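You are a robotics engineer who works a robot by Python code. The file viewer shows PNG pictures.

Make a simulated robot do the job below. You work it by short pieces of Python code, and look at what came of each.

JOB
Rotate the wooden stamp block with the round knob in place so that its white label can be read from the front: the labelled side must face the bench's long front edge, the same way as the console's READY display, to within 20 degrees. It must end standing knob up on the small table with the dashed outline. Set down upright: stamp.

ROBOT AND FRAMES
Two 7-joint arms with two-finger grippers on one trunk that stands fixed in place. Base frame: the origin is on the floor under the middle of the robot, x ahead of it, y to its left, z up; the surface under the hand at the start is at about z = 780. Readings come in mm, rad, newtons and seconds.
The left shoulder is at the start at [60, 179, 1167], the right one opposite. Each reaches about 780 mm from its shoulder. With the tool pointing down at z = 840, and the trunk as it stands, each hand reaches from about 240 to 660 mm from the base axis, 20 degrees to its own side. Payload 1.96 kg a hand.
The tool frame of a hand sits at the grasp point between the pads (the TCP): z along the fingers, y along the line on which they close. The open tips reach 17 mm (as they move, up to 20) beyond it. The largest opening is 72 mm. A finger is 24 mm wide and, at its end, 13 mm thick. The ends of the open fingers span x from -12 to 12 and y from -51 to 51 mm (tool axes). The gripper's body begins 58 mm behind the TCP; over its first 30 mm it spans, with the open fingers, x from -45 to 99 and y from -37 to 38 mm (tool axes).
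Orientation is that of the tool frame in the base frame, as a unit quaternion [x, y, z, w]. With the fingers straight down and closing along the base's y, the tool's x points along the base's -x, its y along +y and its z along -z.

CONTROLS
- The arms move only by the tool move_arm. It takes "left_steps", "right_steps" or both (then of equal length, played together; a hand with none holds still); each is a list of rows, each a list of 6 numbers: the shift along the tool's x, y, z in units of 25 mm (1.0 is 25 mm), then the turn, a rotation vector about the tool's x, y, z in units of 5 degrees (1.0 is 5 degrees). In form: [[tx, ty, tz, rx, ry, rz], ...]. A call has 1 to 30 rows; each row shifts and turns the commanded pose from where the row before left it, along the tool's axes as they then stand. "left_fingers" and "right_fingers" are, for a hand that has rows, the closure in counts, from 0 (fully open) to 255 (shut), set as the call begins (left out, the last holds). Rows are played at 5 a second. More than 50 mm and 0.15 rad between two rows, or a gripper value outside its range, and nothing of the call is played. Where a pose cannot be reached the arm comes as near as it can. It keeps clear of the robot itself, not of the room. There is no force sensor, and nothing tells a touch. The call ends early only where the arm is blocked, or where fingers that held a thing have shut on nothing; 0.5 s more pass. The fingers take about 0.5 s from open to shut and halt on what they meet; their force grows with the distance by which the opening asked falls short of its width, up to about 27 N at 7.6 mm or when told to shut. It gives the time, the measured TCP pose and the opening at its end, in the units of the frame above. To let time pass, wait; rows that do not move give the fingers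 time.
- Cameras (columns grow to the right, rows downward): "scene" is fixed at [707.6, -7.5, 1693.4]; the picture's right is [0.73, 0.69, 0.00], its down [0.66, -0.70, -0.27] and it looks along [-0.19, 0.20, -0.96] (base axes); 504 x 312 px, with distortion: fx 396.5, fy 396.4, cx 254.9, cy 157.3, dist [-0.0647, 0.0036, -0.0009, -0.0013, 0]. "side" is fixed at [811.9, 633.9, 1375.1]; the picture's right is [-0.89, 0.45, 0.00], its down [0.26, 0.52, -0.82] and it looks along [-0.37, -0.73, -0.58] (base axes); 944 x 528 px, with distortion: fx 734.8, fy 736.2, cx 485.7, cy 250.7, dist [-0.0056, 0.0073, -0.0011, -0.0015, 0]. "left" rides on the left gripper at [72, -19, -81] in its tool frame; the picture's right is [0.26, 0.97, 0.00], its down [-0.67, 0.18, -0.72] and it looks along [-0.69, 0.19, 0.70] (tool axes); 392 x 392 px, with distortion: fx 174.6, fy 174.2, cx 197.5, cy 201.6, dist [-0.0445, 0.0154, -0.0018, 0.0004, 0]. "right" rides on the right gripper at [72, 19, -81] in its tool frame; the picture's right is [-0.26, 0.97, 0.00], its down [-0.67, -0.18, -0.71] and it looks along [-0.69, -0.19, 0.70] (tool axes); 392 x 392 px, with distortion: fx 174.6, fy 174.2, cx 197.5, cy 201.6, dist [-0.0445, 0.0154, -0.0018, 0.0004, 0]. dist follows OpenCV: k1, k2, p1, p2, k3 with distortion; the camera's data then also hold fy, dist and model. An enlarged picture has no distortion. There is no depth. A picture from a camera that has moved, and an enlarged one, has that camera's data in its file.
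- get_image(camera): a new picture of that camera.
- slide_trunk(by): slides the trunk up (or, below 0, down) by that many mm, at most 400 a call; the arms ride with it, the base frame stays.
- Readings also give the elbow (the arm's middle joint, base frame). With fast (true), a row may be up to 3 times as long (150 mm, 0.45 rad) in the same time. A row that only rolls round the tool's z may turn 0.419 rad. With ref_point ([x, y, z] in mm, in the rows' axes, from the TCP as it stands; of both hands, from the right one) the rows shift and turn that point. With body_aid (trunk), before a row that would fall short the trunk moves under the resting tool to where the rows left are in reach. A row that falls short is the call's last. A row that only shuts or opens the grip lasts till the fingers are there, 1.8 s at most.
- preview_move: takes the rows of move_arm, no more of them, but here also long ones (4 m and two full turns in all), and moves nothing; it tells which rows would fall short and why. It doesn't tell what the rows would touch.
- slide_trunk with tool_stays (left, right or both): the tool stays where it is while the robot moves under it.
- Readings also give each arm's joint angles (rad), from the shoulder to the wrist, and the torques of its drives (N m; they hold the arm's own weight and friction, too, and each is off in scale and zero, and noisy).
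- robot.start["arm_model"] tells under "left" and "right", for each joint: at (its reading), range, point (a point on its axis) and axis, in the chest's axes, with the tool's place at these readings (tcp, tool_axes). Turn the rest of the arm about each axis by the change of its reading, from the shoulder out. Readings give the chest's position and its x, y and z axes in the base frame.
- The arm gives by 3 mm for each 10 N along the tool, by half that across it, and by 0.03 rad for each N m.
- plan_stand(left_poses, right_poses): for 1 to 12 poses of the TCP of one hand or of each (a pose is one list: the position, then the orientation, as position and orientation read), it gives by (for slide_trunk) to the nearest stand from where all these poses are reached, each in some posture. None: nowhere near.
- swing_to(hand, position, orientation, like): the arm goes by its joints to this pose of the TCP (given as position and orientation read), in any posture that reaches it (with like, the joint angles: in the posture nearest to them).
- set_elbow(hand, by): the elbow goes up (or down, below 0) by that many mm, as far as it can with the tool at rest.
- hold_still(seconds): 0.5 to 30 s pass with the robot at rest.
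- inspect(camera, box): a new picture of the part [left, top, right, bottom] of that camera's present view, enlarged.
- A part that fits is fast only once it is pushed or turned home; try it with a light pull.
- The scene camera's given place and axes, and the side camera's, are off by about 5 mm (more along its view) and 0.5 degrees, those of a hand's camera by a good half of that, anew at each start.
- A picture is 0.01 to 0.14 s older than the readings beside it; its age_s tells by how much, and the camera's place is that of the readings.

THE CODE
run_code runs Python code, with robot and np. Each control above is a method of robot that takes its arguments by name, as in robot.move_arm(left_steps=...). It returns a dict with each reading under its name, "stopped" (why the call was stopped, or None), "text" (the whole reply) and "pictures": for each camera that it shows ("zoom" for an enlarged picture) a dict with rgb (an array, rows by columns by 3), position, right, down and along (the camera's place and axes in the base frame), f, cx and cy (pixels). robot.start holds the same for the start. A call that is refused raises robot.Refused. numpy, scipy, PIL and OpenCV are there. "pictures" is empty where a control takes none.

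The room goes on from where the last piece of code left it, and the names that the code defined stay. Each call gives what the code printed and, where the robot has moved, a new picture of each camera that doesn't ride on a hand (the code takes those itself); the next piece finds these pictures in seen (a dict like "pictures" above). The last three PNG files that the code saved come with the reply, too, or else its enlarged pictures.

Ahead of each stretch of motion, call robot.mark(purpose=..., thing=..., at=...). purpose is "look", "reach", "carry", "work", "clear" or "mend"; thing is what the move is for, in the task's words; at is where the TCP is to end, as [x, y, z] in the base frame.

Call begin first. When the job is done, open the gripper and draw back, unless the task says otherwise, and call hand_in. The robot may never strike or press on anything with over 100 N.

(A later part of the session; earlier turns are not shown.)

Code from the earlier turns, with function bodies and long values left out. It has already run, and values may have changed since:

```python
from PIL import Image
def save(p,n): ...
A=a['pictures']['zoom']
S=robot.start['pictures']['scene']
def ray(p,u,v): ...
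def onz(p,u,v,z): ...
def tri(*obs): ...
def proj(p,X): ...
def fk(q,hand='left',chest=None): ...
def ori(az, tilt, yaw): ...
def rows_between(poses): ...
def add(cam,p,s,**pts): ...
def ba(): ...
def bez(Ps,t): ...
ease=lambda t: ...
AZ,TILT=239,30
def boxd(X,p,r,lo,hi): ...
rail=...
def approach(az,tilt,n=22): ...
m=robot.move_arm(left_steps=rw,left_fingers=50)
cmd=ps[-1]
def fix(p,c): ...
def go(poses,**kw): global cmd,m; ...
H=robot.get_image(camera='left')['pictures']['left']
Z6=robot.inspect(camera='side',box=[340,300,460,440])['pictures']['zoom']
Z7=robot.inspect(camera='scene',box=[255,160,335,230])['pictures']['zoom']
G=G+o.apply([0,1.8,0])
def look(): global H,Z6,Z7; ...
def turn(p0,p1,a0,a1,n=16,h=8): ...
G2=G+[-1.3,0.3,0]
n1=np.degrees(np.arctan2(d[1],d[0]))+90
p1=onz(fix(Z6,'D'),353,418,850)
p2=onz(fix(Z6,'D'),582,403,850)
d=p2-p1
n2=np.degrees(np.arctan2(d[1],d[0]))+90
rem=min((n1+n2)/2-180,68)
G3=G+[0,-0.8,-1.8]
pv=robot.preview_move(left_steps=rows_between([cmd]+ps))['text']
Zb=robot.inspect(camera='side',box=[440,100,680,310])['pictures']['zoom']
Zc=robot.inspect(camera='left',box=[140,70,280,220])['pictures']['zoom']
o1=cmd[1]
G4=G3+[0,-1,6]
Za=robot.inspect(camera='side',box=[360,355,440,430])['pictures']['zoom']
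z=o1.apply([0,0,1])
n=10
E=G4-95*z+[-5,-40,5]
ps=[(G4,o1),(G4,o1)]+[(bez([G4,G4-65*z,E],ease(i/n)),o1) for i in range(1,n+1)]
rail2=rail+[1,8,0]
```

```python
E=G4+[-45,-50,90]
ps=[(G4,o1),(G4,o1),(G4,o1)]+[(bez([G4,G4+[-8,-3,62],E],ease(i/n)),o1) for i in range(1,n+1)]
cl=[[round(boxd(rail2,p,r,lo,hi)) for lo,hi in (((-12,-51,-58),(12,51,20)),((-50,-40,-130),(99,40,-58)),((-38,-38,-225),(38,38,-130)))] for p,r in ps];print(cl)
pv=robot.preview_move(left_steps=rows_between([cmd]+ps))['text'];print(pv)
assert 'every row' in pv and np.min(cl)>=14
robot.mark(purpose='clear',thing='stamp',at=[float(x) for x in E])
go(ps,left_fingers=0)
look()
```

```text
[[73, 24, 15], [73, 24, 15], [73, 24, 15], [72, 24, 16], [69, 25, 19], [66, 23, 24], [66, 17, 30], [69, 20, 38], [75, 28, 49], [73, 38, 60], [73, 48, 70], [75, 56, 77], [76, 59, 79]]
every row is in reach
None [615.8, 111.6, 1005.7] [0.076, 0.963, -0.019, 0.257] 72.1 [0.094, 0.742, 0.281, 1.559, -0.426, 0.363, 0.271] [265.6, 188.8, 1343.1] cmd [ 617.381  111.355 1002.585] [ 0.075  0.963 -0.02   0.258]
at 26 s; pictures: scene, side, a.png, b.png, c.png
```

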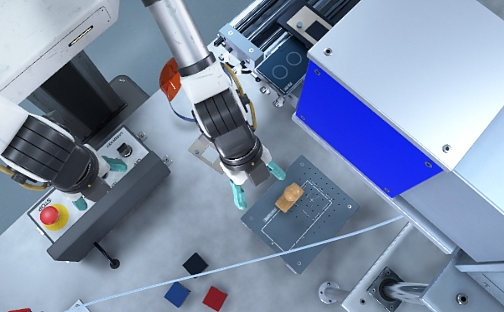

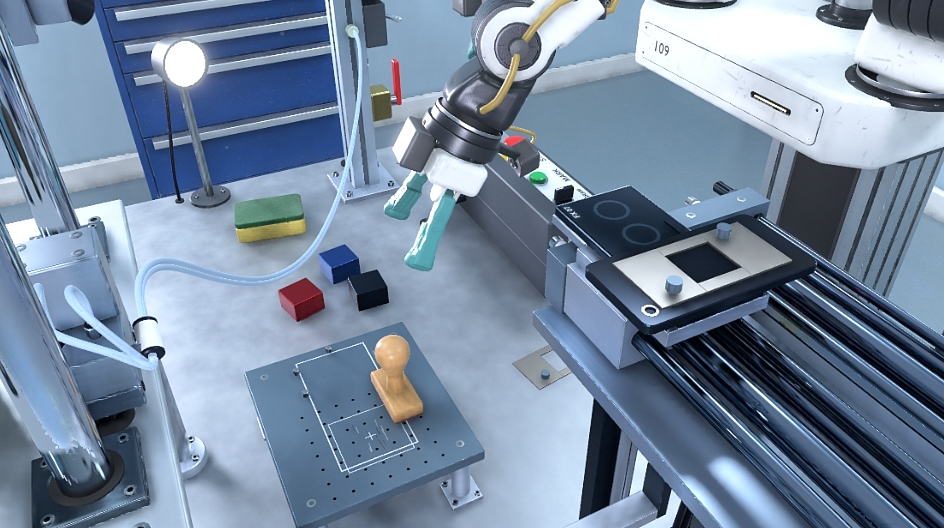

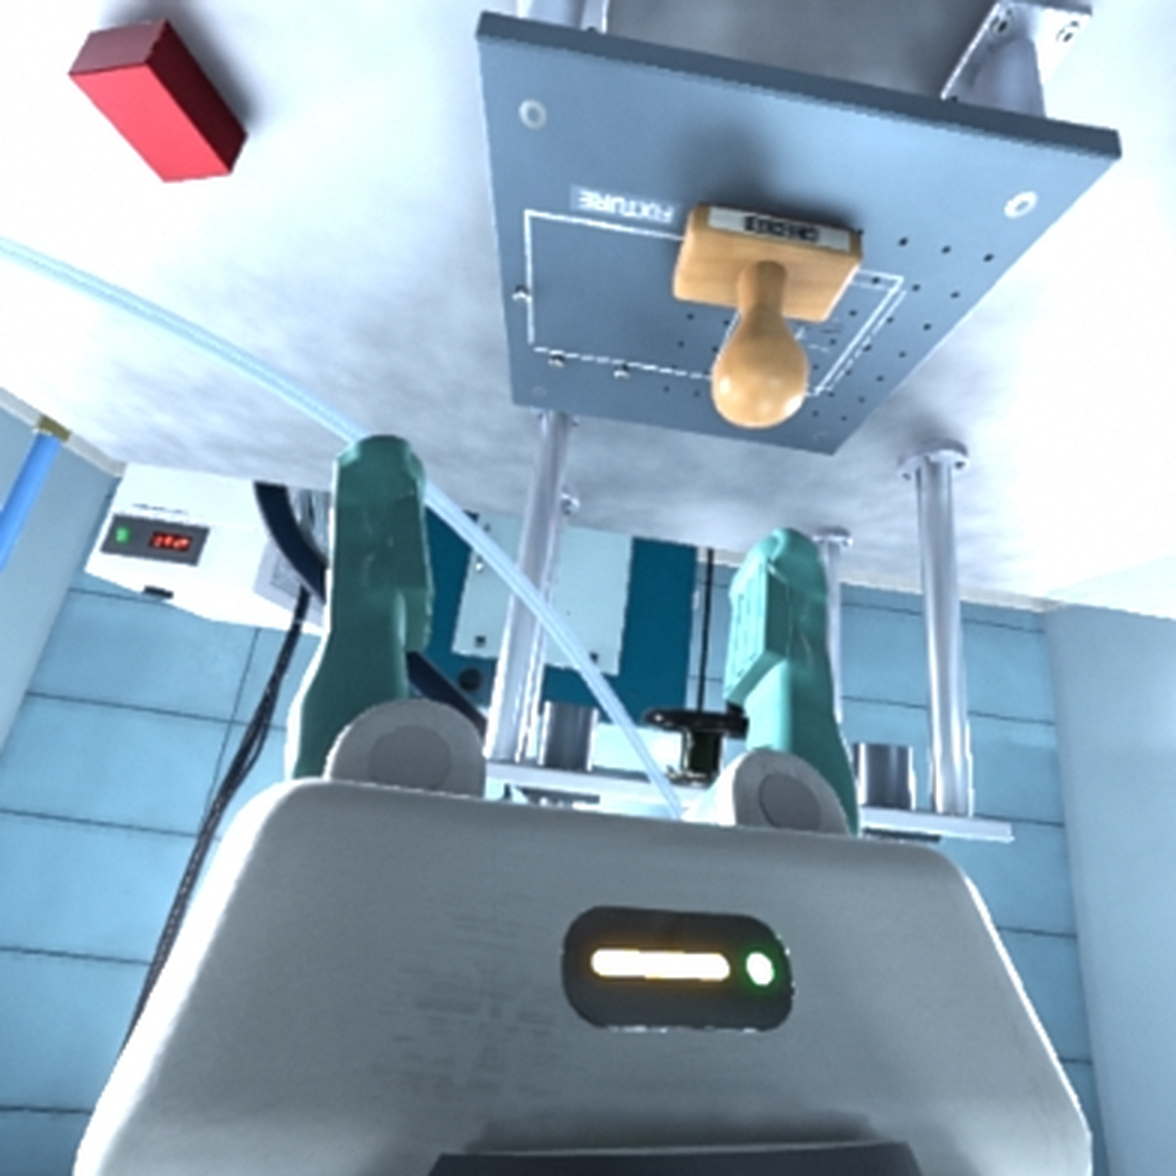

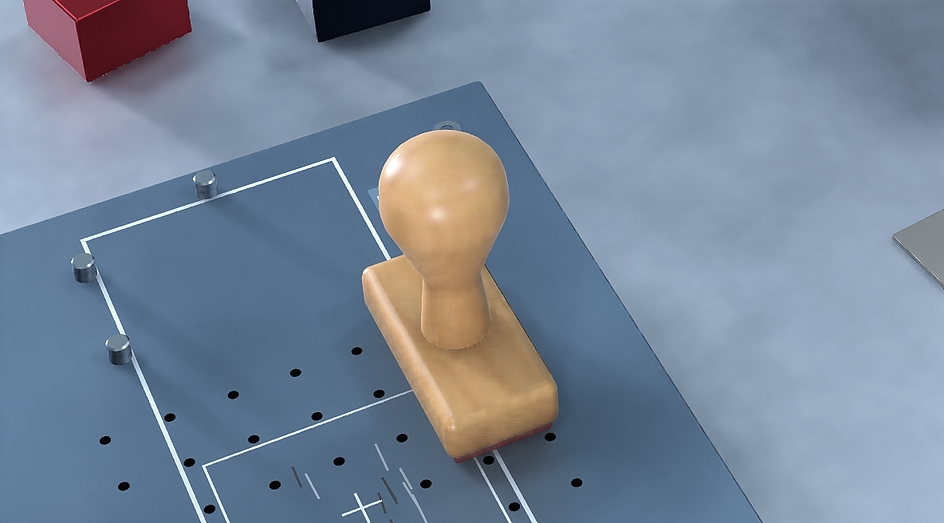

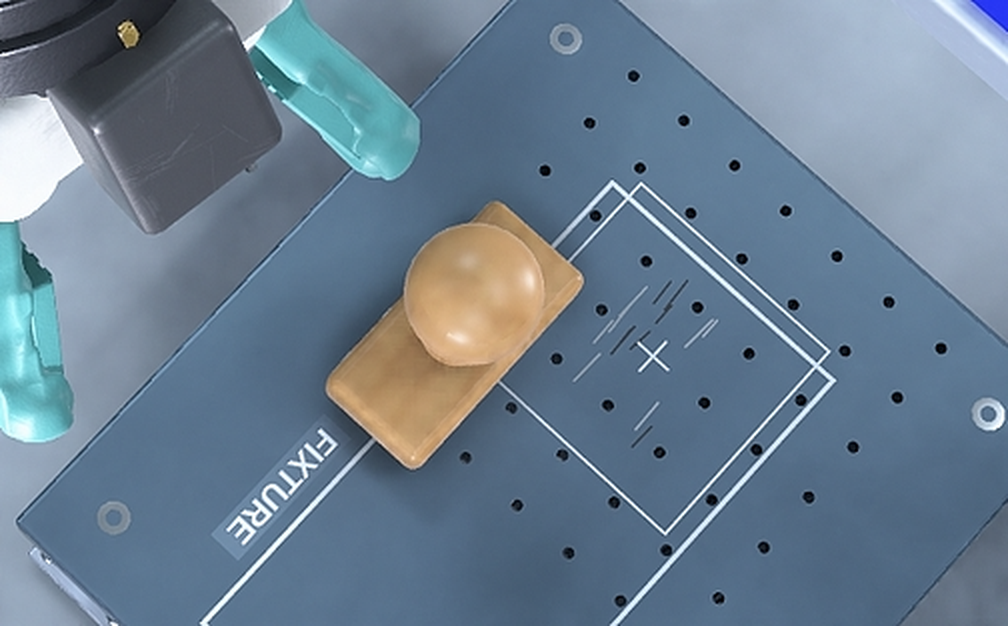

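```python
def nrm(p,a,b,z,s):
    d=onz(p,b[0]/s,b[1]/s,z)-onz(p,a[0]/s,a[1]/s,z);return round(np.degrees(np.arctan2(d[1],d[0]))+90,1)
print('stamp',nrm(Z7,(420,466),(583,286),862,2),nrm(H,(710,227),(850,251),864,3),'console',nrm(S,(143,750),(455,453),900,3),'edge',nrm(S,(0,706),(480,268),780,3))
print('shift',onz(Z7,474.5/2,294/2,910)-onz(A,239.5,144,910))
```

```text
stamp 180.4 180.7 console 179.7 edge 179.4
shift [ 0.175 -1.721  0.   ]
at 26 s; pictures: none, as the robot has not moved
```

Request:
hand_in()

```text
Handed in.
```

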